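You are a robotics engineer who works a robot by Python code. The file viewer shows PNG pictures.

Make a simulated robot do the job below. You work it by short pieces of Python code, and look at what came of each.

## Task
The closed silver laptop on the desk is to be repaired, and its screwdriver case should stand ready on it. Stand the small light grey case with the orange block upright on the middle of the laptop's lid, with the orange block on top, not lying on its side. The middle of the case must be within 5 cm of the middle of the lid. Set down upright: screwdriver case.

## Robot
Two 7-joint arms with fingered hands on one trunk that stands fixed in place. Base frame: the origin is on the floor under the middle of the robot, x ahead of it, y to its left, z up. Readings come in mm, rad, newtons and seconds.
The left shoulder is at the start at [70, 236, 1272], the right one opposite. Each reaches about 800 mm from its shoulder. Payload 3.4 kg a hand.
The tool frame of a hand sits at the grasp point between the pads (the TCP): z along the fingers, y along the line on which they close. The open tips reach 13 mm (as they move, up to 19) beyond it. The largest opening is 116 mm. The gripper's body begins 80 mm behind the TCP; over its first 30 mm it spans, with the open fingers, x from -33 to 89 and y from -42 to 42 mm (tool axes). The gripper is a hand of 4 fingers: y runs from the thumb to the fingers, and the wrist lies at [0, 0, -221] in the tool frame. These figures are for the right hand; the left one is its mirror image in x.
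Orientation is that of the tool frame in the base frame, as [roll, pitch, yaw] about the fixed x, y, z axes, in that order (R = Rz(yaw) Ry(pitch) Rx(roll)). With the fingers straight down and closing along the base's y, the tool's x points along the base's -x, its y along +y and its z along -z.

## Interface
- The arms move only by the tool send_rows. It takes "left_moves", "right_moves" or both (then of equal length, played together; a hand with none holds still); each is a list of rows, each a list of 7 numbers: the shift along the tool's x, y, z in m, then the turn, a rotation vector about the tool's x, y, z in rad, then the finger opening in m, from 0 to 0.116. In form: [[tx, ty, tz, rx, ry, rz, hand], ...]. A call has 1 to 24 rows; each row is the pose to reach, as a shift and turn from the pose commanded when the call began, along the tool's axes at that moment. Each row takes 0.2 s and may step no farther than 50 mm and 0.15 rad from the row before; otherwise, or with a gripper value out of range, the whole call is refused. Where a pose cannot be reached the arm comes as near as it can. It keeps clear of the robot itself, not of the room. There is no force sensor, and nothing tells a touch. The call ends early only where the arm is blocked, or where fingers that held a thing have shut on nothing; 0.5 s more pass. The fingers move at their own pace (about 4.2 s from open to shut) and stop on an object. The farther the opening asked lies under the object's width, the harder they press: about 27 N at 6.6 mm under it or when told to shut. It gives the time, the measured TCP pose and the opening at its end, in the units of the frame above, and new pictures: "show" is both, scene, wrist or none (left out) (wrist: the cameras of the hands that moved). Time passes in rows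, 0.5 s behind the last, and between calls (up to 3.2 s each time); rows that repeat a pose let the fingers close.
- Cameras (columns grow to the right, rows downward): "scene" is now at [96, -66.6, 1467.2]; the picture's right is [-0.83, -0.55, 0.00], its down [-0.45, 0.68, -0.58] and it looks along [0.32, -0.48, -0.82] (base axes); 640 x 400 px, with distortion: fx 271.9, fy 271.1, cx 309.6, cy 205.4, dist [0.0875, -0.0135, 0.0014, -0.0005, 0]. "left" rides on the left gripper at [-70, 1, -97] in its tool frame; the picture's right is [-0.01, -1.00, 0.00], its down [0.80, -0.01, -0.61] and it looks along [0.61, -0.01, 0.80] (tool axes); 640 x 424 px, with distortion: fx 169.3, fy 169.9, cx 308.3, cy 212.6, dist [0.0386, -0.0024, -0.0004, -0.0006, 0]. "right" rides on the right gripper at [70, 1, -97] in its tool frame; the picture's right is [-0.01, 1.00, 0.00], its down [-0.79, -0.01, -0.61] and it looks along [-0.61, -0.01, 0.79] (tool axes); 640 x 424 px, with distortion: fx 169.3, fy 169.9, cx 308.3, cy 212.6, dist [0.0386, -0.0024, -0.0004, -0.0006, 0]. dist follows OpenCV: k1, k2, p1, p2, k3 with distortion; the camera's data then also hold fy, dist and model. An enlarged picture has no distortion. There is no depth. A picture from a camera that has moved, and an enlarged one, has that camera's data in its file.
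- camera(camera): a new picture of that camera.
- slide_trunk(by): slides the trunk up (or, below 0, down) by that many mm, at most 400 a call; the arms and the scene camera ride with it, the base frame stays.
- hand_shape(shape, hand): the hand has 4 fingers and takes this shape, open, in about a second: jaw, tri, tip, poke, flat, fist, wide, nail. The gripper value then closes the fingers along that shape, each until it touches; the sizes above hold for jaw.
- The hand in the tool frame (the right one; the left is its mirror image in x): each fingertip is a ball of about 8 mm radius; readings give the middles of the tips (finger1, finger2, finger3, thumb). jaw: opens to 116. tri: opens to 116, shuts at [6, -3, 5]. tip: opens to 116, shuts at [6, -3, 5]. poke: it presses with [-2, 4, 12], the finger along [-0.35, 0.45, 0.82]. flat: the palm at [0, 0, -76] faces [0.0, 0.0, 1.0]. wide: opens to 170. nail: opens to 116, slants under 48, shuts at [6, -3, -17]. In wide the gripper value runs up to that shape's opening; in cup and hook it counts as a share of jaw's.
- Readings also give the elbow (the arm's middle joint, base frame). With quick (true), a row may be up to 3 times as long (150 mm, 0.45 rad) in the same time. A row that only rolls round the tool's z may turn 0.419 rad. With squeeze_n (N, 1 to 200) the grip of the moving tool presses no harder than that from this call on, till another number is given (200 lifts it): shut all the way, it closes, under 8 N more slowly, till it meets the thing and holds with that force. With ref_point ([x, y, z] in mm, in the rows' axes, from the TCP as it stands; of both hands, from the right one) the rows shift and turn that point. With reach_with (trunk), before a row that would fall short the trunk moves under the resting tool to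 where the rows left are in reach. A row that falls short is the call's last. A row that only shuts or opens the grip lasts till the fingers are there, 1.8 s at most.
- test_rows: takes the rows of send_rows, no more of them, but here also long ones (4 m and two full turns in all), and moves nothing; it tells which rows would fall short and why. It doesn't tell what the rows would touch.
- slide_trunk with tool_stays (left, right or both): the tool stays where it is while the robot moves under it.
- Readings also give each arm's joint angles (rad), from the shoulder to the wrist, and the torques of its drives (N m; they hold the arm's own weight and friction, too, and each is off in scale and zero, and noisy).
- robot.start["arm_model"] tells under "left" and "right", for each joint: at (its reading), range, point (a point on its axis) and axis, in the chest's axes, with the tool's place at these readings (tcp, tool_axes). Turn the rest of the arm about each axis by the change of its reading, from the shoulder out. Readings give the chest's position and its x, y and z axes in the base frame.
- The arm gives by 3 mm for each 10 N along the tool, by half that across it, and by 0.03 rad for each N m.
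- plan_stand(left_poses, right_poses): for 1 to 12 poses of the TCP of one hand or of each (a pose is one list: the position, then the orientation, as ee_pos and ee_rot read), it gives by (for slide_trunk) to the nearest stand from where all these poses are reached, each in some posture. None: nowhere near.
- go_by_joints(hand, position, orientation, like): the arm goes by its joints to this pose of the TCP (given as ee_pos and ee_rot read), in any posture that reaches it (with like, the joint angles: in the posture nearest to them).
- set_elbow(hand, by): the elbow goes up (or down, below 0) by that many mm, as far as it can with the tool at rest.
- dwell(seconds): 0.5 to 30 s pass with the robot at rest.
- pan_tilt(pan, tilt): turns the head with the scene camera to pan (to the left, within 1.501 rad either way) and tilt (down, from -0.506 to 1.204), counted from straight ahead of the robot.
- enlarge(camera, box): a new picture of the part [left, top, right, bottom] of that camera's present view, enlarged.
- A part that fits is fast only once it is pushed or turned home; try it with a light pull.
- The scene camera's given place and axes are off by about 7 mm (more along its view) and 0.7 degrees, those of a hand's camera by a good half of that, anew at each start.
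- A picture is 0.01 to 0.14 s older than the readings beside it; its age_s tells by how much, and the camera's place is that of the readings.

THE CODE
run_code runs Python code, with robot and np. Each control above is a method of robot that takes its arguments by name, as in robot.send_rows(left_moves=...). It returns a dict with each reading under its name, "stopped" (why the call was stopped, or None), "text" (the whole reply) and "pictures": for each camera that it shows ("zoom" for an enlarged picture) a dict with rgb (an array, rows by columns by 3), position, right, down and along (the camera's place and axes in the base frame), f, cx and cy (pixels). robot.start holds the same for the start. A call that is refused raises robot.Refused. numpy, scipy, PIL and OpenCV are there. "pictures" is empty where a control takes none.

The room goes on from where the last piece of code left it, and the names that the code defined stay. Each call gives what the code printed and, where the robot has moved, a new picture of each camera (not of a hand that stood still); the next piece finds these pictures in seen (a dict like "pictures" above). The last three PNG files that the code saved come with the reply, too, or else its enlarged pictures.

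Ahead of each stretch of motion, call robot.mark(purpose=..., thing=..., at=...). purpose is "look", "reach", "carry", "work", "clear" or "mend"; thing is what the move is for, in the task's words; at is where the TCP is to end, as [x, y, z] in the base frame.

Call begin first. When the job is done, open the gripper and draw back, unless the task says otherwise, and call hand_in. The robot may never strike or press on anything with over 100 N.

Request:
begin()

```text
The code runs in /workdir/runs/start0.
time: 0.0
left_ee_pos: [489.0, -30.6, 1105.6]
left_ee_rot: [3.14, -0.003, -3.141]
left_gripper_width: 115.8
left_shape: jaw
left_fingertips: [[-19.3, 65.5, 4.7], [18.9, 66.1, 4.6], [19.8, -65.8, 5.4], [-18.9, -66.5, 5.2]]
left_joint angles: [1.813, 0.108, -1.719, 1.285, -1.306, 1.525, -0.419]
left_joint torques: [11.89, 0.35, 6.84, -1.12, 0.0, 0.15, -0.2]
left_elbow: [335.5, 238.7, 1333.2]
right_ee_pos: [306.3, -399.9, 1152.5]
right_ee_rot: [3.138, -0.003, -3.14]
right_gripper_width: 115.9
right_shape: jaw
right_fingertips: [[19.3, 66.3, 5.3], [-18.6, 65.9, 5.5], [-19.6, -65.5, 5.3], [18.2, -65.7, 5.1]]
right_joint angles: [0.464, 2.356, -0.452, 2.246, -0.929, 1.269, 1.782]
right_joint torques: [2.04, 5.96, 4.98, -2.85, -0.11, 0.15, 0.02]
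right_elbow: [9.3, -438.6, 1449.1]
trunk travel left (down, up): [-779.0, 161.0]
chest position: [2.3, -1.6, 1272.2]
chest axes: [[1.0, -0.0002, -0.0021], [0.0002, 1.0, 0.0015], [0.0021, -0.0015, 1.0]]
head pan, tilt: [-0.984, 0.951]
at 0 s; pictures: scene, right, left
```

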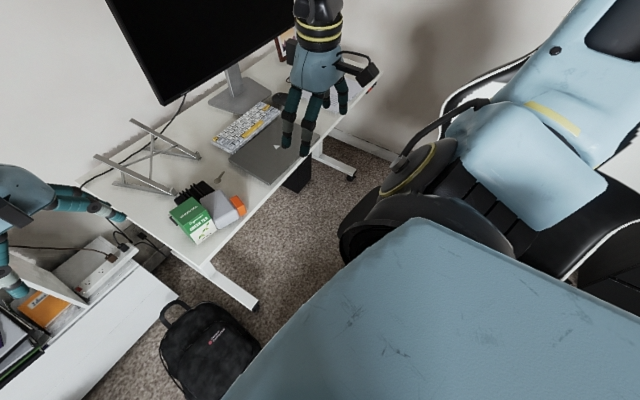

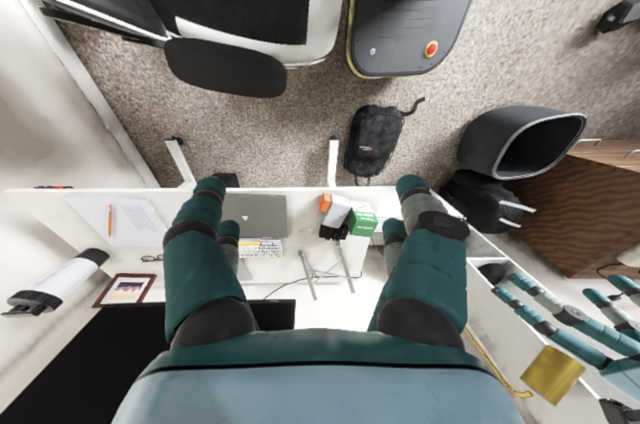

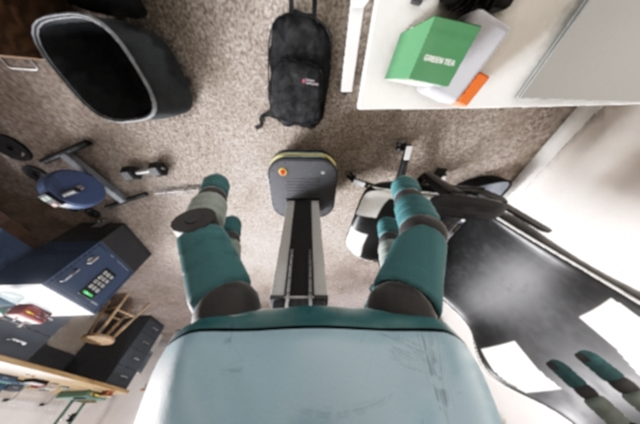

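```python
import pickle
from PIL import Image
S=robot.start
print(S.keys())
print(S['arm_model'])
for k,p in S['pictures'].items():
    print(k,{a:b for a,b in p.items() if a!='rgb'})
z1=robot.enlarge(camera='scene',box=[155,165,275,255])
z2=robot.enlarge(camera='right',box=[295,180,395,250])
z3=robot.enlarge(camera='left',box=[375,0,545,120])
for i,z in enumerate([z1,z2,z3]):
    p=z['pictures']['zoom'];print({a:b for a,b in p.items() if a!='rgb'},p['rgb'].shape)
    Image.fromarray(p['rgb']).save(f'z{i}.png')
```

```text
dict_keys(['stopped', 'text', 'time', 'left_ee_pos', 'left_ee_rot', 'left_gripper_width', 'left_shape', 'left_fingertips', 'left_joint angles', 'left_joint torques', 'left_elbow', 'right_ee_pos', 'right_ee_rot', 'right_gripper_width', 'right_shape', 'right_fingertips', 'right_joint angles', 'right_joint torques', 'right_elbow', 'trunk travel left (down, up)', 'chest position', 'chest axes', 'head pan, tilt', 'pictures', 'arm_model'])
{'left': {'at': [1.81287, 0.10873, -1.71863, 1.28404, -1.30603, 1.52489, -0.41958], 'range': [[-1.15192, 2.96706], [-0.40143, 2.56563], [-2.56563, 2.56563], [0.03491, 2.51327], [-2.86234, 2.86234], [-2.00713, 2.00713], [-3.00197, 3.00197]], 'point': [[67.3, 171.0, 0.0], [67.3, 237.9, -0.1], [146.4, 246.9, 19.6], [335.1, 239.5, 62.3], [400.0, 161.9, 65.7], [484.0, -26.4, 56.8], [484.1, -26.5, 1.8]], 'axis': [[0.0, -1.0, 0.0015], [-0.2418, 0.0014, 0.9703], [-0.9646, -0.1089, -0.2402], [0.2237, 0.1449, -0.9638], [-0.4069, 0.9125, 0.0428], [0.9134, 0.4072, 0.0018], [-0.0028, 0.002, 1.0]], 'slides': [False, False, False, False, False, False, False], 'tcp': [484.6, -26.9, -164.6], 'tool_axes': [[-1.0, 0.0003, -0.0028], [0.0003, 1.0, -0.002], [0.0028, -0.002, -1.0]]}, 'right': {'at': [0.46356, 2.35689, -0.45239, 2.24572, -0.92799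, 1.26833, 1.78233], 'range': [[-1.15192, 2.96706], [-0.40143, 2.56563], [-2.56563, 2.56563], [0.03491, 2.51327], [-2.86234, 2.86234], [-2.00713, 2.00713], [-3.00197, 3.00197]], 'point': [[67.3, -167.3, 0.5], [67.3, -234.2, 0.6], [41.2, -292.1, 52.5], [7.4, -436.1, 177.4], [107.9, -438.1, 165.2], [300.7, -396.9, 104.3], [300.9, -397.0, 49.3]], 'axis': [[0.0, -1.0, 0.0015], [-0.8935, -0.0007, -0.4491], [-0.3178, -0.7057, 0.6332], [0.1052, 0.6375, 0.7632], [0.9343, 0.1996, -0.2954], [-0.2096, 0.9778, -0.0025], [0.0031, -0.0019, -1.0]], 'slides': [False, False, False, False, False, False, False], 'tcp': [301.4, -397.3, -117.2], 'tool_axes': [[-1.0, 0.0002, -0.0031], [0.0002, 1.0, -0.0019], [0.0031, -0.0019, -1.0]]}}
scene {'position': array([  96. ,  -66.6, 1467.2]), 'right': array([-0.8328, -0.5536,  0.001 ]), 'down': array([-0.4518,  0.6787, -0.579 ]), 'along': array([ 0.3199, -0.4826, -0.8153]), 'f': 271.9, 'cx': 309.6, 'cy': 205.4, 'fy': 271.1, 'dist': array([ 0.0875, -0.0135,  0.0014, -0.0005,  0.    ]), 'model': 'radial', 'age_s': 0.022}
right {'position': array([ 236.5, -400. , 1249.1]), 'right': array([0.0096, 1.    , 0.0024]), 'down': array([ 0.7956, -0.0091,  0.6056]), 'along': array([ 0.6056, -0.0038, -0.7957]), 'f': 169.3, 'cx': 308.3, 'cy': 212.6, 'fy': 169.9, 'dist': array([ 0.0386, -0.0024, -0.0004, -0.0006,  0.    ]), 'model': 'radial', 'age_s': 0.037}
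left {'position': array([ 559.5,  -31.3, 1204.8]), 'right': array([ 7.7e-03, -1.0e+00, -1.0e-04]), 'down': array([-0.7942, -0.0061,  0.6077]), 'along': array([-0.6077, -0.0046, -0.7942]), 'f': 169.3, 'cx': 308.3, 'cy': 212.6, 'fy': 169.9, 'dist': array([ 0.0386, -0.0024, -0.0004, -0.0006,  0.    ]), 'model': 'radial', 'age_s': 0.04}
{'position': array([  96. ,  -66.6, 1467.2]), 'right': array([-0.8328, -0.5536,  0.001 ]), 'down': array([-0.4518,  0.6787, -0.579 ]), 'along': array([ 0.3199, -0.4826, -0.8153]), 'f': 1200.3, 'cx': 728.4, 'cy': 178.1, 'age_s': 0.022} (397, 640, 3)
{'position': array([ 236.5, -400. , 1249.1]), 'right': array([0.0096, 1.    , 0.0024]), 'down': array([ 0.7956, -0.0091,  0.6056]), 'along': array([ 0.6056, -0.0038, -0.7957]), 'f': 1027.4, 'cx': 99.6, 'cy': 196.6, 'age_s': 0.037} (422, 640, 3)
{'position': array([ 559.5,  -31.3, 1204.8]), 'right': array([ 7.7e-03, -1.0e+00, -1.0e-04]), 'down': array([-0.7942, -0.0061,  0.6077]), 'along': array([-0.6077, -0.0046, -0.7942]), 'f': 625.4, 'cx': -207.9, 'cy': 741.7, 'age_s': 0.04} (422, 640, 3)
at 0 s; pictures: z0.png, z1.png, z2.png
```

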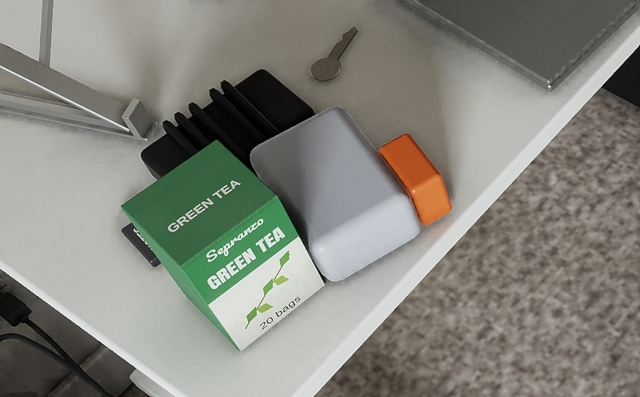

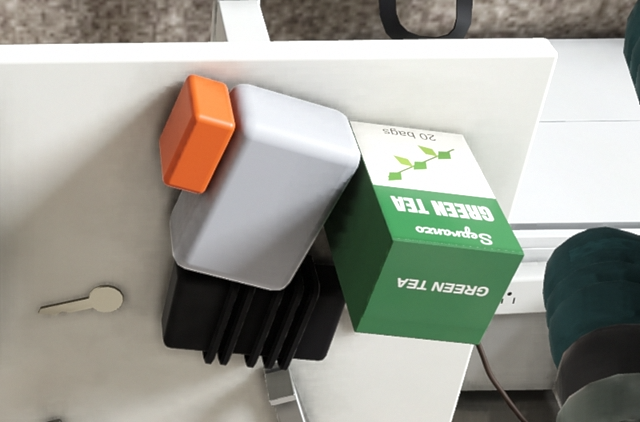

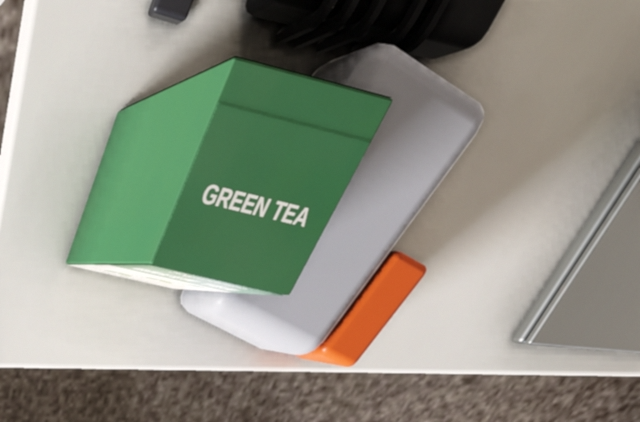

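```python
Z={}
def zoom(name,cam,box):
    p=robot.enlarge(camera=cam,box=box)['pictures']['zoom'];Z[name]=p
    Image.fromarray(p['rgb']).resize((p['rgb'].shape[1]*2,p['rgb'].shape[0]*2),Image.LANCZOS).save(f'{name}.png')
    print(name,{a:b for a,b in p.items() if a in('f','cx','cy')},p['rgb'].shape)
    return p
Z['s0']=z1['pictures']['zoom'];Z['r0']=z2['pictures']['zoom'];Z['l0']=z3['pictures']['zoom']
zoom('s1','scene',[190,180,254,235]);zoom('r1','right',[312,186,372,236]);zoom('l1','left',[405,0,525,112])
```

```text
s1 {'f': 1966.1, 'cx': 945.3, 'cy': 183.5} (397, 640, 3)
r1 {'f': 1435.4, 'cx': 35.3, 'cy': 224.5} (422, 640, 3)
l1 {'f': 677.4, 'cx': -272.7, 'cy': 800.3} (422, 640, 3)
at 0 s; pictures: s1.png, r1.png, l1.png
```

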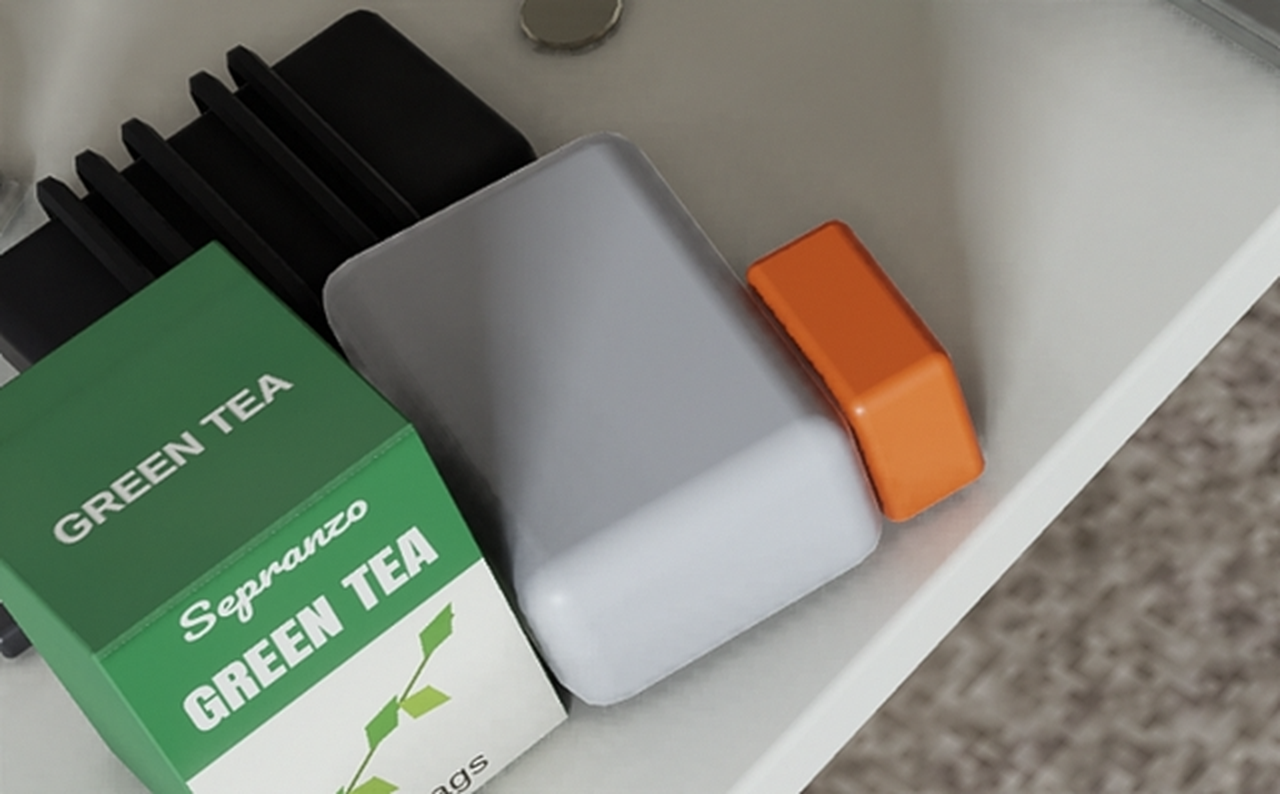

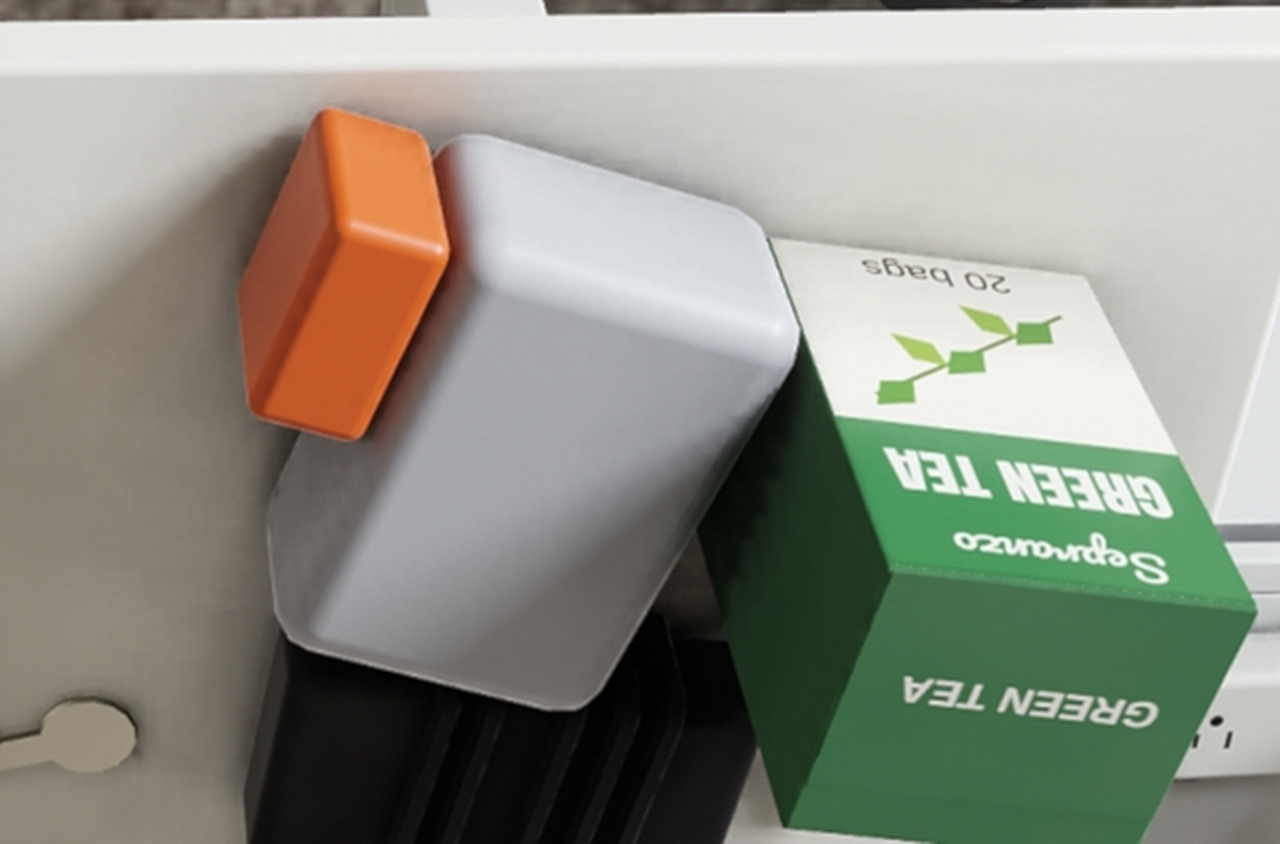

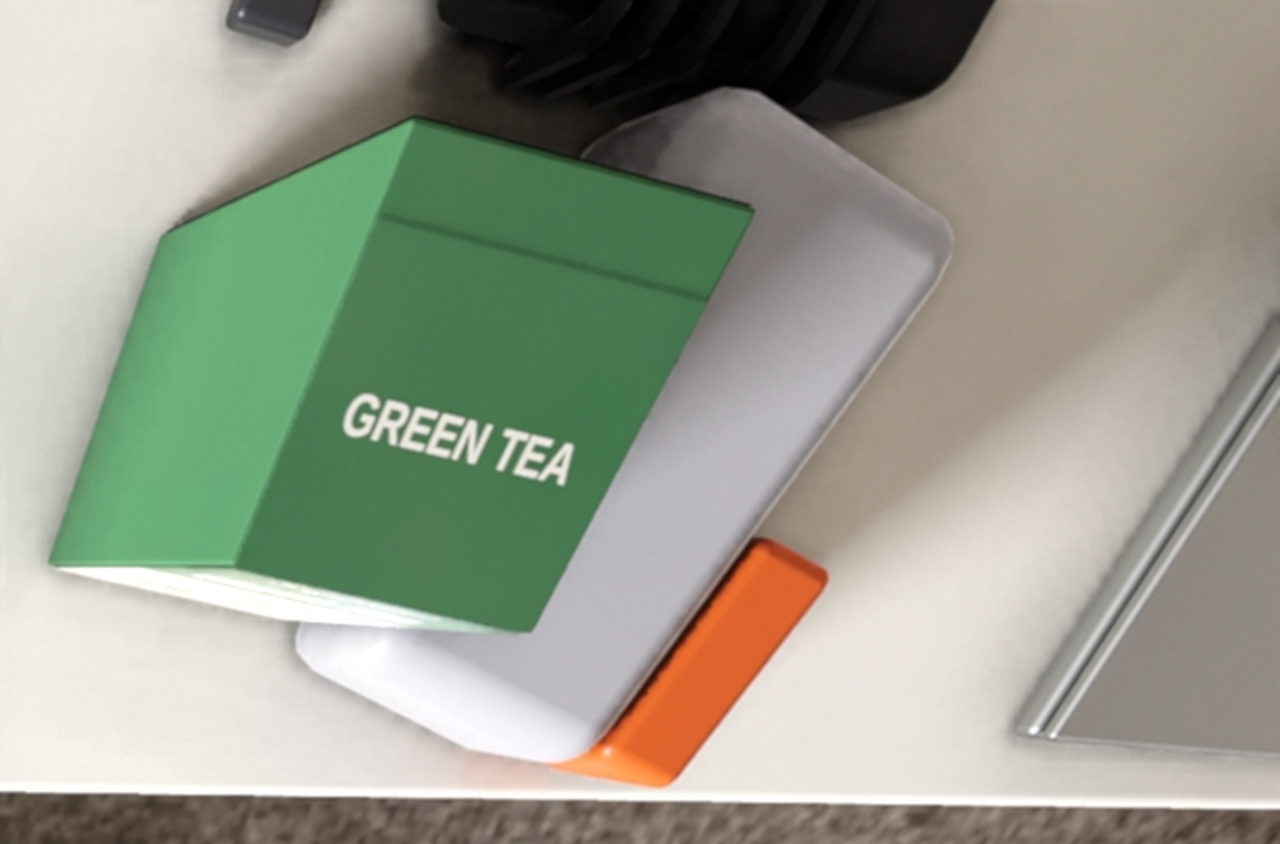

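```python
def ray(p,u,v,s=1):
    u=(u+0.5)/s-0.5;v=(v+0.5)/s-0.5
    if 'dist' in p:
        import cv2
        K=np.array([[p['f'],0,p['cx']],[0,p['fy'],p['cy']],[0,0,1]])
        x,y=cv2.undistortPointsIter(np.array([[[u,v]]],float),K,np.array(p['dist']),None,None,(3,100,1e-9))[0,0]
    else:
        x=(u-p['cx'])/p['f'];y=(v-p['cy'])/p['f']
    d=p['along']+x*p['right']+y*p['down']
    return np.array(p['position'],float),d/np.linalg.norm(d)
def tri(*rs):
    A=np.zeros((3,3));b=np.zeros(3)
    for o,d in rs:
        M=np.eye(3)-np.outer(d,d);A+=M;b+=M@o
    X=np.linalg.solve(A,b)
    return X.round(1),[round(float(np.linalg.norm(np.cross(X-o,d))),1) for o,d in rs]
def onz(r,z):
    o,d=r;return (o+d*(z-o[2])/d[2]).round(1)
def proj(p,X,s=1):
    X=np.atleast_2d(X)-p['position']
    x=X@p['right']/(X@p['along']);y=X@p['down']/(X@p['along'])
    if 'dist' in p:
        k1,k2,p1,p2,k3=p['dist'];r2=x*x+y*y;k=1+k1*r2+k2*r2*r2
        x,y=x*k+2*p1*x*y+p2*(r2+2*x*x),y*k+p1*(r2+2*y*y)+2*p2*x*y
    return (np.c_[x*p['f']+p['cx'],y*p.get('fy',p['f'])+p['cy']]+0.5)*s-0.5
s1,r1,l1,s0,r0,l0=[Z[k] for k in('s1','r1','l1','s0','r0','l0')]
print('A',tri(ray(s1,216,241,2),ray(r1,783,825,2),ray(l1,753,207,2)))
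print('B',tri(ray(s1,412,424,2),ray(r1,889,571,2),ray(l1,532,632,2)))
print('C',tri(ray(s1,100,657,2),ray(r1,1256,608,2),ray(l1,237,566,2)))
print('D',tri(ray(s0,121,207),ray(r0,478,344),ray(l1,415,117,2)))
print('Bb',tri(ray(s1,568,715,2),ray(r1,770,238,2)))
print('Cb',tri(ray(s0,240,350),ray(r1,1086,276,2),ray(l1,50,563,2)))
print('orange top near-out',tri(ray(s1,946,358,2),ray(r1,340,230,2),ray(l1,670,782,2)))
print('orange top far-out',tri(ray(s1,838,222,2),ray(r1,254,415,2),ray(l1,826,574,2)))
print('orange top far-in',tri(ray(s1,750,270,2),ray(r1,358,438,2),ray(l1,762,540,2)))
print('laptop corner',tri(ray(s0,549,88),ray(l0,520,342)))
print('key',tri(ray(s0,325,69),ray(r0,106,299)))
zoom('s2','scene',[205,90,335,195]);zoom('r2','right',[200,180,310,270]);zoom('l2','left',[490,0,640,130])
```

```text
A (array([ 615.7, -267.6,  863.5]), [2.7, 3.8, 6.4])
B (array([ 553.6, -257.9,  863.9]), [2.4, 4.0, 6.1])
C (array([ 563.4, -191.9,  864. ]), [1.5, 3.6, 4.9])
D (array([ 625.7, -200.7,  864. ]), [1.4, 3.9, 5.3])
Bb (array([ 555.4, -259.9,  759. ]), [1.4, 1.4])
Cb (array([ 564.1, -191.3,  758.3]), [1.6, 3.8, 5.2])
orange top near-out (array([ 521. , -350.1,  802.1]), [3.1, 4.8, 7.1])
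orange top far-out (array([ 564. , -364.6,  801.3]), [3.1, 4.8, 7.3])
orange top far-in (array([ 570. , -344.5,  802. ]), [3.2, 4.1, 6.8])
laptop corner (array([ 527.3, -471.5,  764.5]), [5.2, 5.2])
key (array([ 690.8, -398.9,  760.2]), [0.8, 0.8])
s2 {'f': 1039.2, 'cx': 468.7, 'cy': 436.2} (397, 640, 3)
r2 {'f': 799.9, 'cx': 567.7, 'cy': 153.1} (422, 640, 3)
l2 {'f': 586.0, 'cx': -426.1, 'cy': 680.3} (422, 640, 3)
at 0 s; pictures: s2.png, r2.png, l2.png
```

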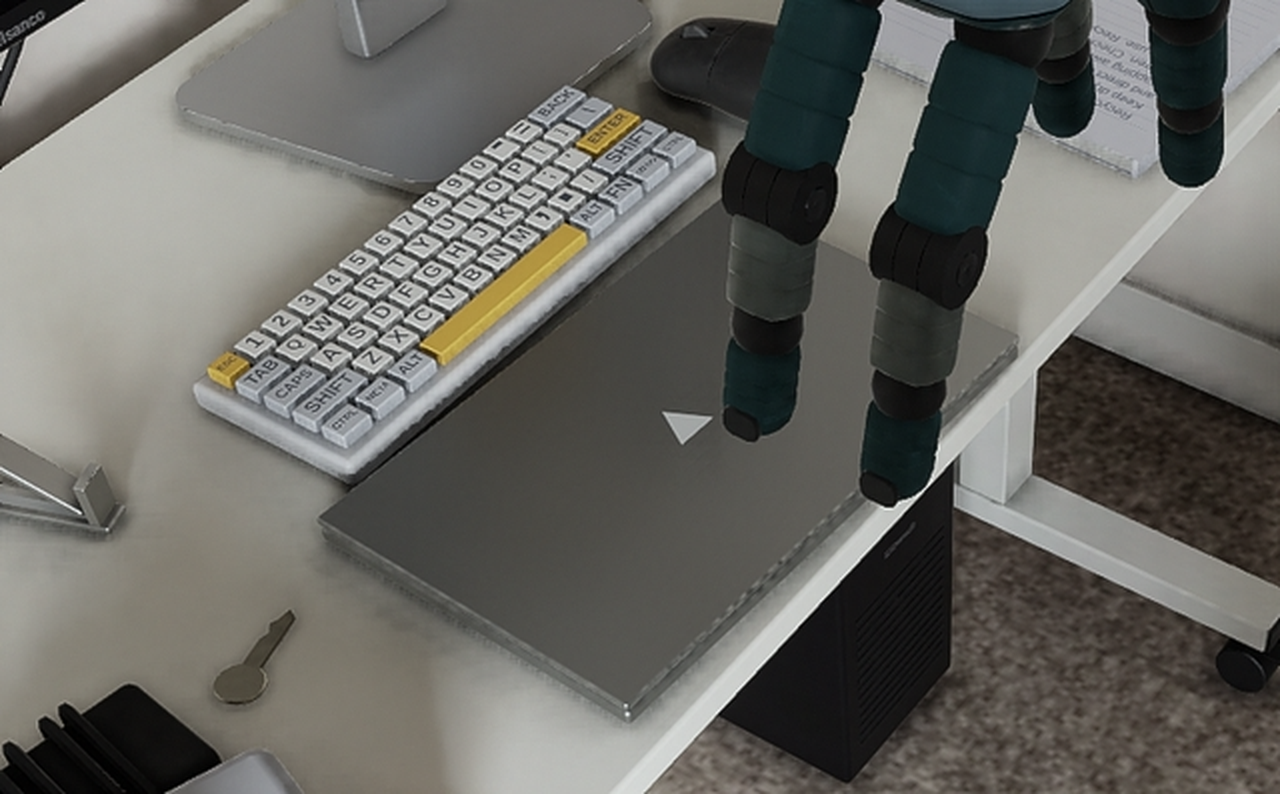

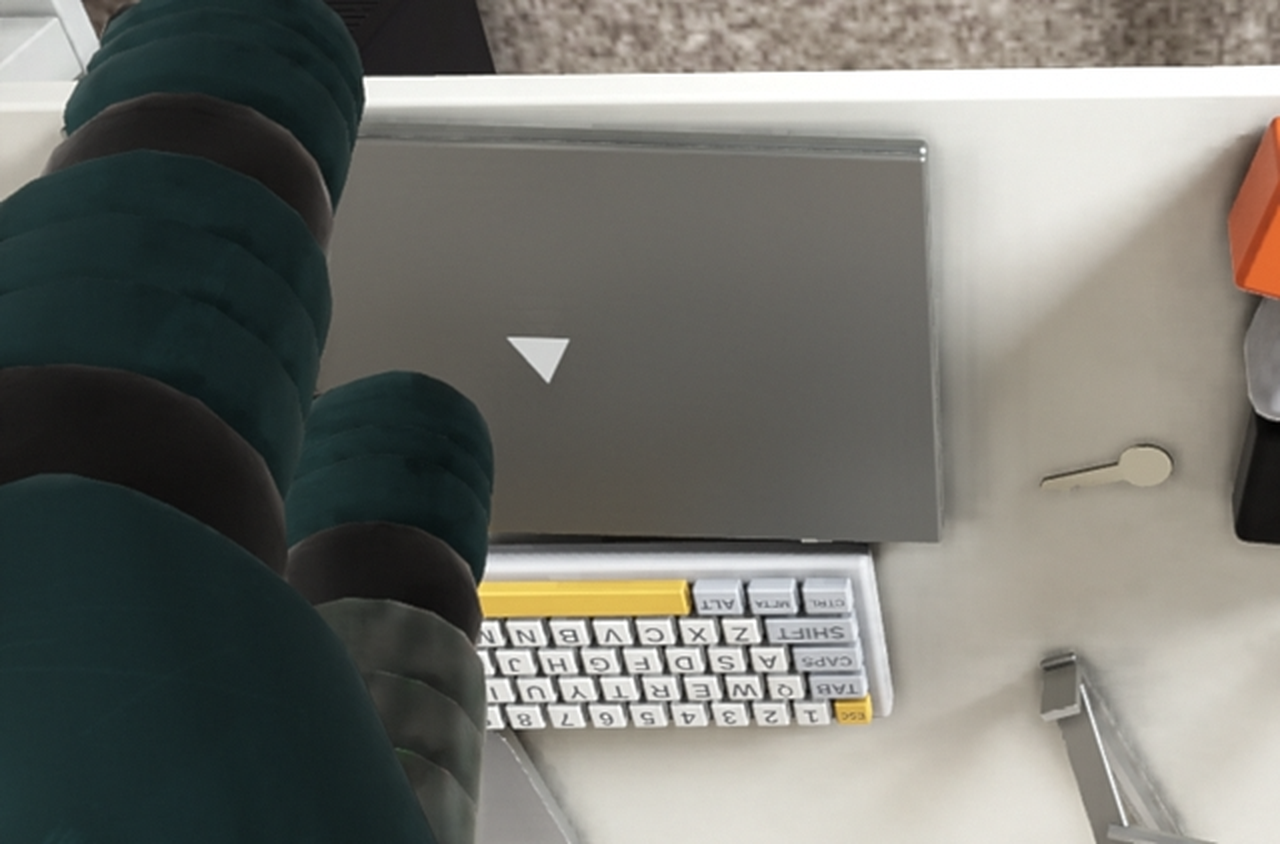

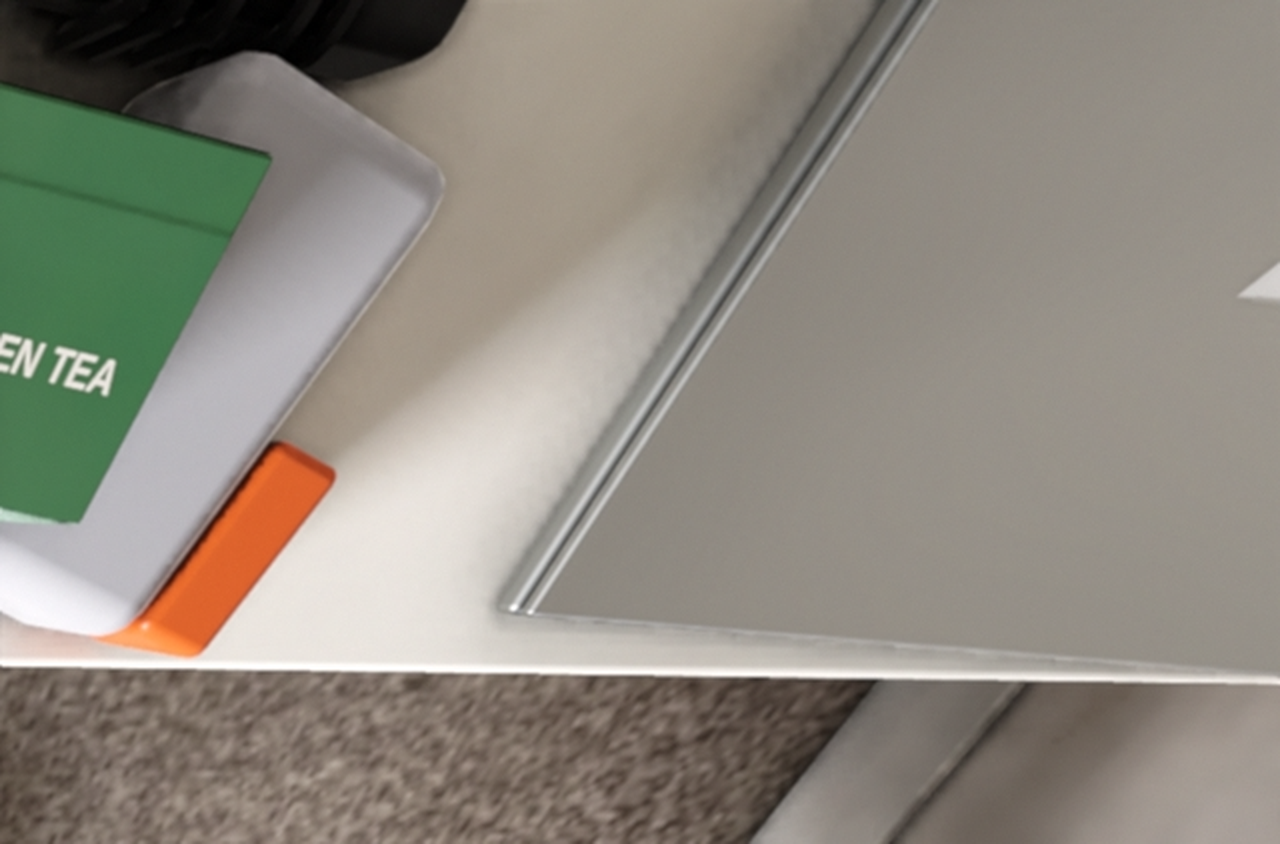

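```python
from scipy.optimize import least_squares
from scipy.spatial.transform import Rotation as Rot
s2,r2,l2=[Z[k] for k in('s2','r2','l2')]
obs={
'A':[('s1',216,241,2),('r1',783,825,2),('l1',753,207,2)],
'B':[('s1',412,424,2),('r1',889,571,2),('l1',532,632,2)],
'C':[('s1',100,657,2),('r1',1256,608,2),('l1',237,566,2)],
'D':[('s0',121,207,1),('r0',478,344,1),('l1',415,117,2)],
'Bb':[('s1',568,715,2),('r1',770,238,2)],
'Cb':[('s0',240,350,1),('r1',1086,276,2),('l1',50,563,2)],
'key':[('s2',240,683,2),('r2',1145,467,2)],
'keytip':[('s2',291,611,2),('r2',1041,486,2)],
'Lnl':[('s2',627,707,2),('r2',923,160,2),('l2',533,611,2)],
'Lfl':[('s2',319,519,2),('r2',938,541,2)],
'tri1':[('s2',683,444,2),('r2',569,339,2),('l2',1238,297,2)],
'tri2':[('s2',712,417,2),('r2',507,337,2)],
'tri3':[('s2',662,412,2),('r2',549,383,2)],
}
names=list(obs)
def corr(p,c):
    q=dict(p);R=Rot.from_rotvec(c[3:]).as_matrix()
    q['position']=p['position']+c[:3]
    for k in('right','down','along'):q[k]=R@p[k]
    return q
X0=np.array([tri(*[ray(Z[n],u,v,s) for n,u,v,s in obs[k]])[0] for k in names])
sig={'s':np.r_[[5]*3,[np.radians(.5)]*3],'r':np.r_[[3]*3,[np.radians(.3)]*3],'l':np.r_[[3]*3,[np.radians(.3)]*3]}
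def res(x):
    C={k:x[6*i:6*i+6]*sig[k] for i,k in enumerate('srl')};X=x[18:].reshape(-1,3);r=list(x[:18])
    for k,P in zip(names,X):
        for n,u,v,s in obs[k]:
            r+=list((proj(corr(Z[n],C[n[0]]),P,s)[0]-[u,v])/s/0.8)
    return np.array(r)
sol=least_squares(res,np.r_[np.zeros(18),X0.ravel()])
C={k:sol.x[6*i:6*i+6]*sig[k] for i,k in enumerate('srl')}
print(sol.x[:18].round(2),np.abs(sol.fun[18:]).max())
PT=dict(zip(names,sol.x[18:].reshape(-1,3).round(1)))
for k in PT:print(k,PT[k])
ZC={n:corr(p,C[n[0]]) for n,p in Z.items()}
print('laptop near right',onz(ray(ZC['s2'],1018,338,2),PT['Lnl'][2]))
```

```text
[ 0.64  0.12 -0.76  0.2   0.47 -0.29 -1.02  0.03 -0.78 -0.04  0.8  -0.17
  0.64 -0.1   1.23 -0.57 -0.38  1.05] 1.1515353229950342
A [ 617.  -269.1  858.1]
B [ 553.9 -259.4  859.2]
C [ 563.9 -193.   858.7]
D [ 627.4 -202.   858.2]
Bb [ 554.  -259.3  752.3]
Cb [ 564.7 -192.4  751.6]
key [ 691.2 -399.8  751.5]
keytip [ 702.  -444.   751.5]
Lnl [ 530.8 -477.1  765.2]
Lfl [ 723.2 -488.4  762. ]
tri1 [ 607.3 -618.2  768.1]
tri2 [ 610.  -644.1  763.6]
tri3 [ 631.9 -632.7  764.6]
laptop near right [ 516.2 -774.   765.2]
at 0 s; pictures: none, as the robot has not moved
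```

```python
import cv2
from scipy.optimize import minimize_scalar
sil={'s1':[(400,231),(480,192),(560,151),(660,176),(700,226),(735,268),(680,671),(760,626),(840,580),(326,282),(350,360),(600,705),(878,540),(610,133)],
'r1':[(520,144),(620,172),(720,203),(760,419),(700,521),(630,648),(500,701),(420,680),(330,657),(270,550),(273,600),(285,470),(783,280),(570,710)],
'l1':[(800,118),(900,190),(900,328),(840,416),(780,505),(660,110),(620,128),(360,700),(440,738),(952,235),(297,645)]}
silo={'s1':[(790,242),(880,272),(920,322),(962,394),(977,440),(945,500),(884,500)],
'r1':[(375,120),(290,178),(260,245),(243,350),(305,431),(400,358),(425,305),(440,195)],
'l1':[(800,553),(790,635),(720,724),(620,780)]}
def sdbox(P,c,yaw,h,r):
    R=Rot.from_euler('z',yaw).as_matrix()
    q=np.abs((P-c)@R)-(h-r)
    return np.linalg.norm(np.maximum(q,0),axis=-1)+np.minimum(q.max(-1),0)-r
def rayd(o,d,*a):
    t0=(a[0]-o)@d
    return minimize_scalar(lambda t:sdbox(o+t*d,*a),bounds=(t0-100,t0+100),method='bounded',options={'xatol':1e-4}).fun
def fit(sil,x0,ZC,s=2):
    rs=[ray(ZC[n],u,v,s) for n in sil for u,v in sil[n]]
    f=lambda x:np.array([rayd(o,d,x[:3],x[3],x[4:7],x[7]) for o,d in rs])
    so=least_squares(f,x0,diff_step=1e-4);return so.x,so.fun
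xc,fr=fit(sil,np.array([580,-310,780,-.28,55,35,28,8.]),ZC);print(xc.round(3),fr.round(1))
xo,fr=fit(silo,np.array([545,-350,780,-.28,24,10,20,3.]),ZC);print(xo.round(3),fr.round(1))
def corners(x):
    R=Rot.from_euler('z',x[3]).as_matrix()
    return np.array([x[:3]+R@(x[4:7]*[a,b,c]) for a in(-1,1) for b in(-1,1) for c in(-1,1)])
print(corners(xc).round(1));print(corners(xo).round(1))
print('desk edge',onz(ray(ZC['r1'],100,74,2),751),onz(ray(ZC['r1'],1200,60,2),751))
zoom('s3','scene',[165,170,225,220]);zoom('r3','right',[310,212,360,250]);zoom('l3','left',[400,0,530,45])
for n in('s3','r3','l3'):
    ZC[n]=corr(Z[n],C[n[0]])
    im=np.array(Image.open(n+'.png')).astype(float)/255
    Image.fromarray((255*im**0.5).astype('uint8')).save(n+'.png')
```

```text
[ 5.84713e+02 -3.10799e+02  7.76188e+02 -3.25000e-01  5.46040e+01
  3.70220e+01  2.50320e+01  1.08810e+01] [ 0.1 -0.5 -0.7 -0.5 -0.1  0.4  0.1  0.5  0.7  0.4 -0.1  0.2 -0.4 -0.1
 -0.6 -0.4 -0.8 -0.2 -0.3  0.5  0.6  0.4  0.3  0.2  0.5 -0.2 -0.5 -0.1
  0.  -0.6 -0.7  0.   1.   0.2 -0.2  0.6  0.3 -0.2  0.2]
[ 5.45659e+02 -3.49505e+02  7.76454e+02 -3.22000e-01  2.38910e+01
  1.10290e+01  2.10780e+01 -8.68000e-01] [-0.2 -0.2 -0.1  0.  -0.   0.3 -0.7 -0.2  0.   0.2  0.2 -0.   0.3  0.3
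  0.2  0.1  0.1 -0.1 -0.1]
[[ 521.1 -328.4  751.2]
 [ 521.1 -328.4  801.2]
 [ 544.8 -258.3  751.2]
 [ 544.8 -258.3  801.2]
 [ 624.6 -363.3  751.2]
 [ 624.6 -363.3  801.2]
 [ 648.3 -293.2  751.2]
 [ 648.3 -293.2  801.2]]
[[ 519.5 -352.4  755.4]
 [ 519.5 -352.4  797.5]
 [ 526.5 -331.5  755.4]
 [ 526.5 -331.5  797.5]
 [ 564.8 -367.5  755.4]
 [ 564.8 -367.5  797.5]
 [ 571.8 -346.6  755.4]
 [ 571.8 -346.6  797.5]]
desk edge [ 514.9 -396.   751. ] [ 514.3 -179.9  751. ]
s3 {'f': 2168.7, 'cx': 1217.7, 'cy': 281.0} (397, 640, 3)
r3 {'f': 1891.5, 'cx': 22.2, 'cy': 6.8} (422, 640, 3)
l3 {'f': 907.3, 'cx': -465.5, 'cy': 1089.3} (422, 640, 3)
at 0 s; pictures: s3.png, r3.png, l3.png
```

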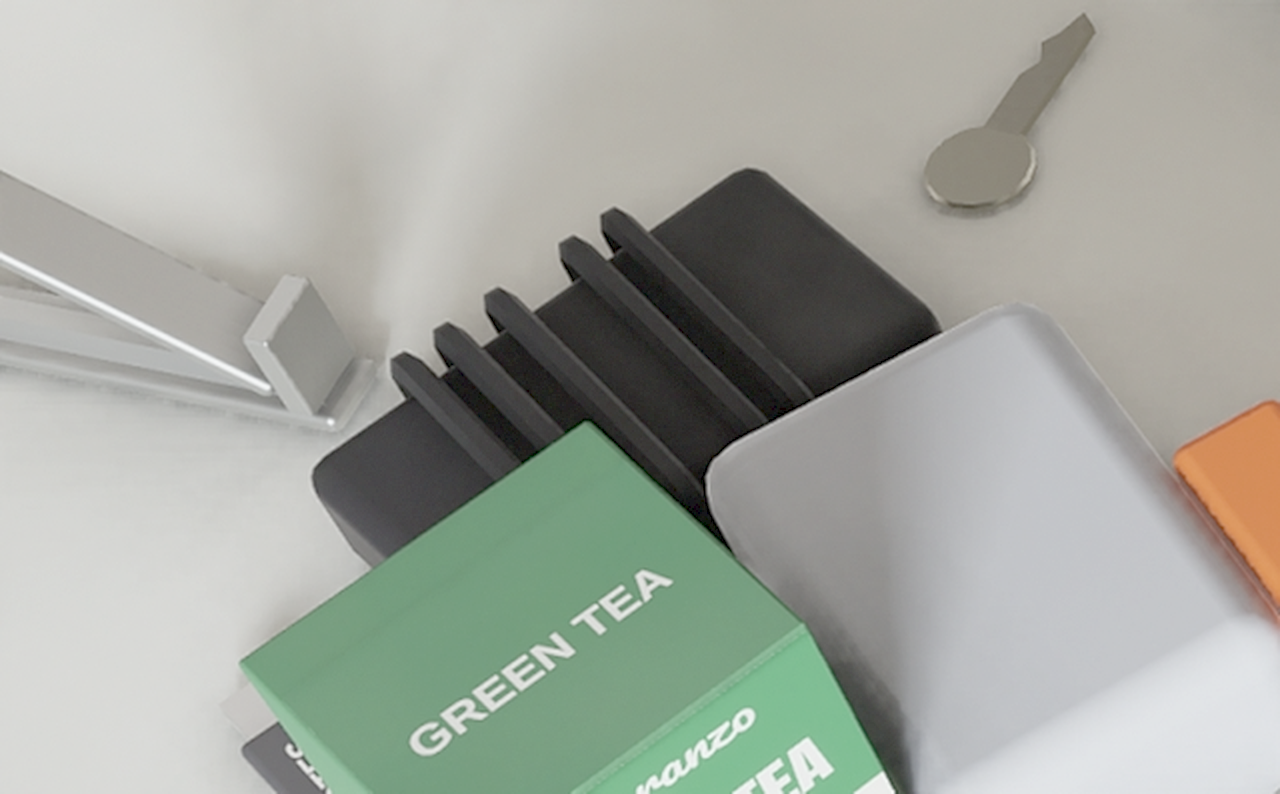

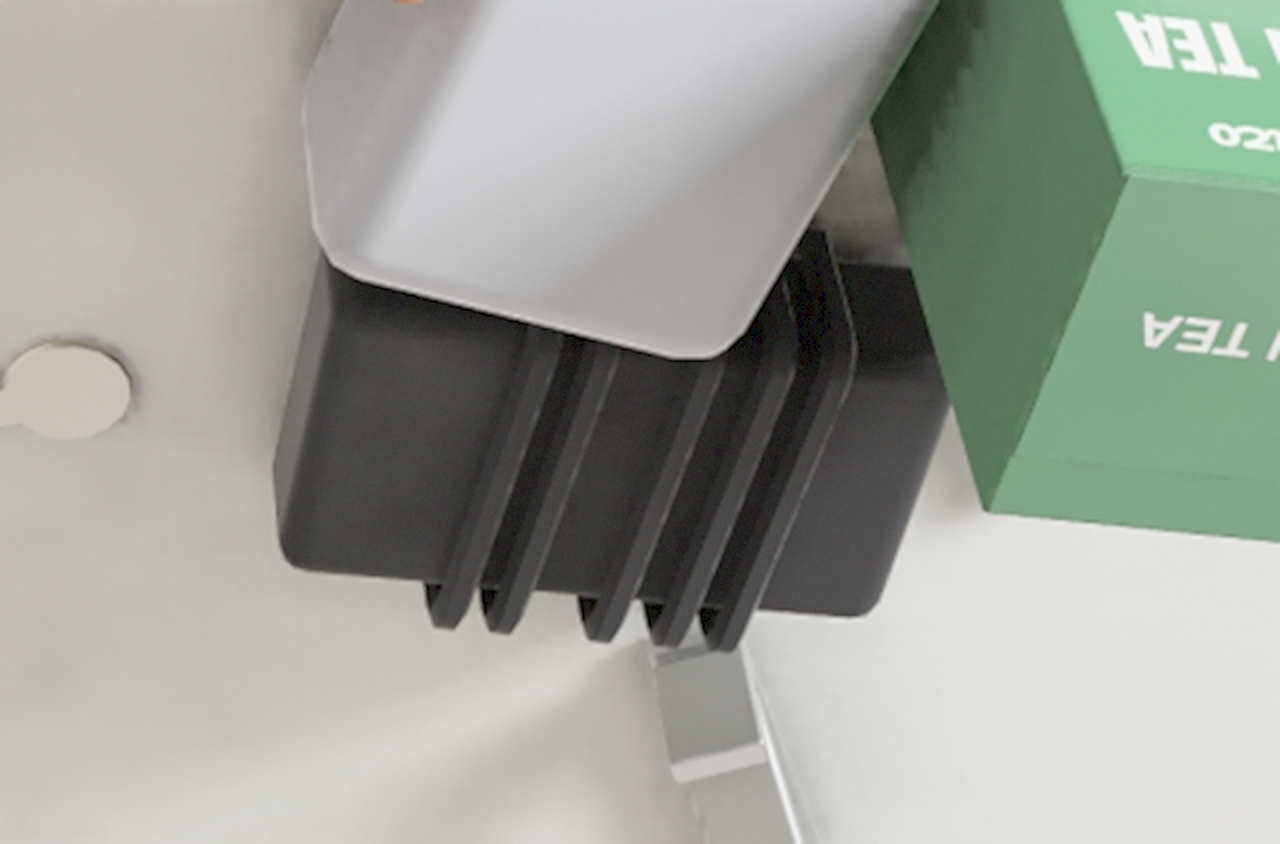

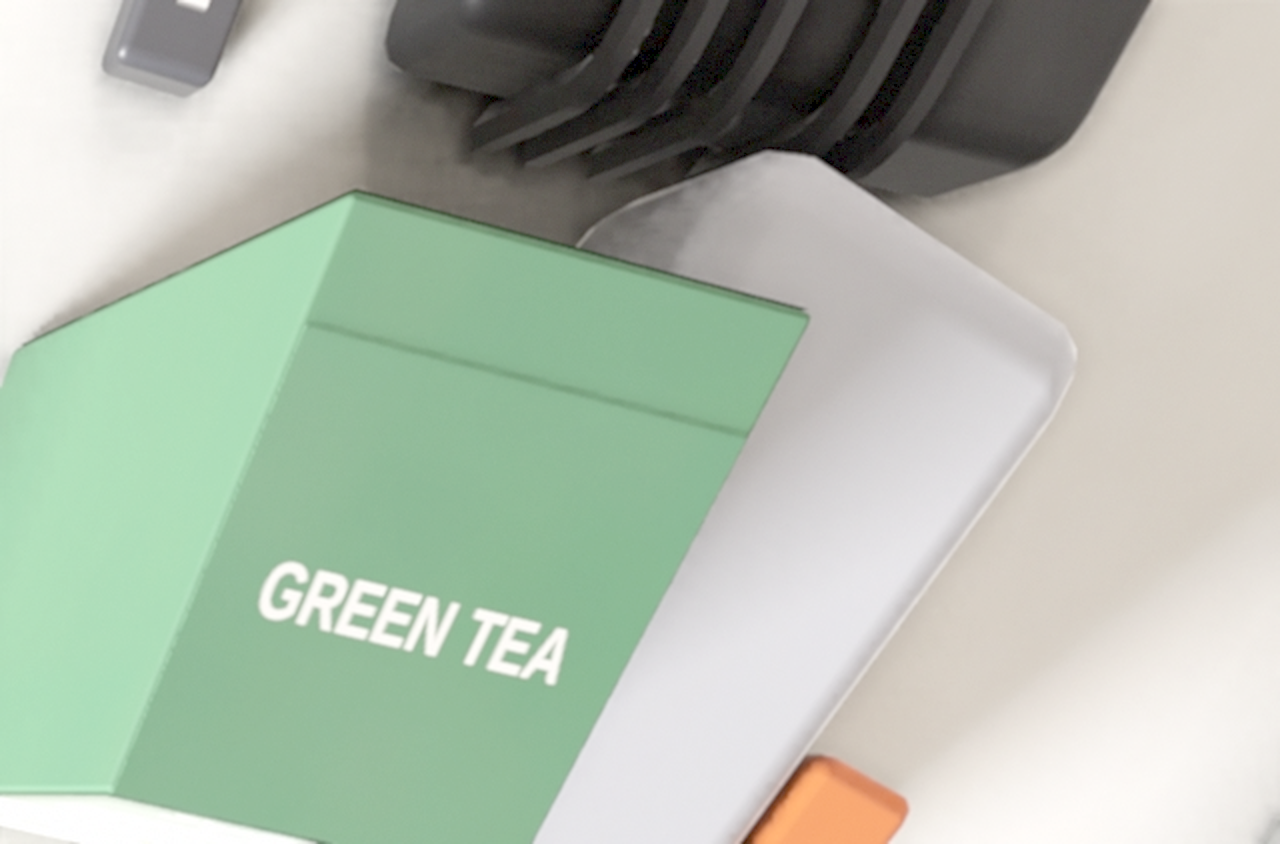

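```python
s3,r3,l3=[ZC[k] for k in('s3','r3','l3')]
print('brick far right top',tri(ray(s3,752,172,2),ray(r3,292,563,2)))
print('brick far left top',tri(ray(s3,318,470,2),ray(r3,872,610,2)))
print('rib1 far top',tri(ray(s3,614,209,2),ray(r3,446,628,2)))
print('rib5 far top',tri(ray(s3,404,353,2),ray(r3,722,650,2)))
print('brick near right top',tri(ray(s3,935,322,2),ray(r3,332,305,2),ray(l3,1060,145,2)))
print('rib5 near bottom',tri(ray(r3,820,232,2),ray(l3,472,152,2)))
print('rib5 near top',tri(ray(r3,845,370,2),ray(l3,612,62,2)))
cc=xc[:3];yaw=xc[3];u=np.array([np.cos(yaw),np.sin(yaw),0]);w=np.array([np.sin(yaw),-np.cos(yaw),0]);ez=np.array([0,0,1.])
loc=lambda P:np.array([(P-cc)@u,(P-cc)@w,P[2]-751]).round(1)
for n,pt in dict(nl=(395,68),nr=(925,197),r5=(472,152),r4=(525,167),r3=(592,178)).items():
    P=onz(ray(l3,*pt,2),752);print(n,P,loc(P))
zoom('s4','scene',[255,30,395,170]);zoom('r4','right',[470,250,640,400]);zoom('s5','scene',[0,150,140,310])
```

```text
brick far right top (array([ 707.8, -360.6,  777.3]), [0.3, 0.3])
brick far left top (array([ 719.5, -258.5,  779.4]), [0.4, 0.4])
rib1 far top (array([ 715.3, -334.2,  786.4]), [0.0, 0.0])
rib5 far top (array([ 722.2, -285.6,  785.9]), [0.2, 0.2])
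brick near right top (array([ 650.2, -354.9,  774.6]), [0.9, 0.7, 0.4])
rib5 near bottom (array([ 652.2, -270.8,  754.7]), [0.6, 0.6])
rib5 near top (array([ 655.6, -271.5,  785.8]), [0.4, 0.4])
nl [ 661.6 -254.2  752. ] [ 54.8 -78.2   1. ]
nr [ 648.1 -352.8  752. ] [73.5 19.5  1. ]
r5 [ 652.3 -271.8  752. ] [ 51.6 -58.6   1. ]
r4 [ 650.7 -281.7  752. ] [ 53.2 -48.7   1. ]
r3 [ 649.5 -293.9  752. ] [ 56.  -36.7   1. ]
s4 {'f': 795.9, 'cx': 275.4, 'cy': 499.9} (397, 640, 3)
r4 {'f': 504.7, 'cx': -278.3, 'cy': -102.0} (422, 640, 3)
s5 {'f': 698.6, 'cx': 823.1, 'cy': 138.4} (397, 640, 3)
at 0 s; pictures: s4.png, r4.png, s5.png
```

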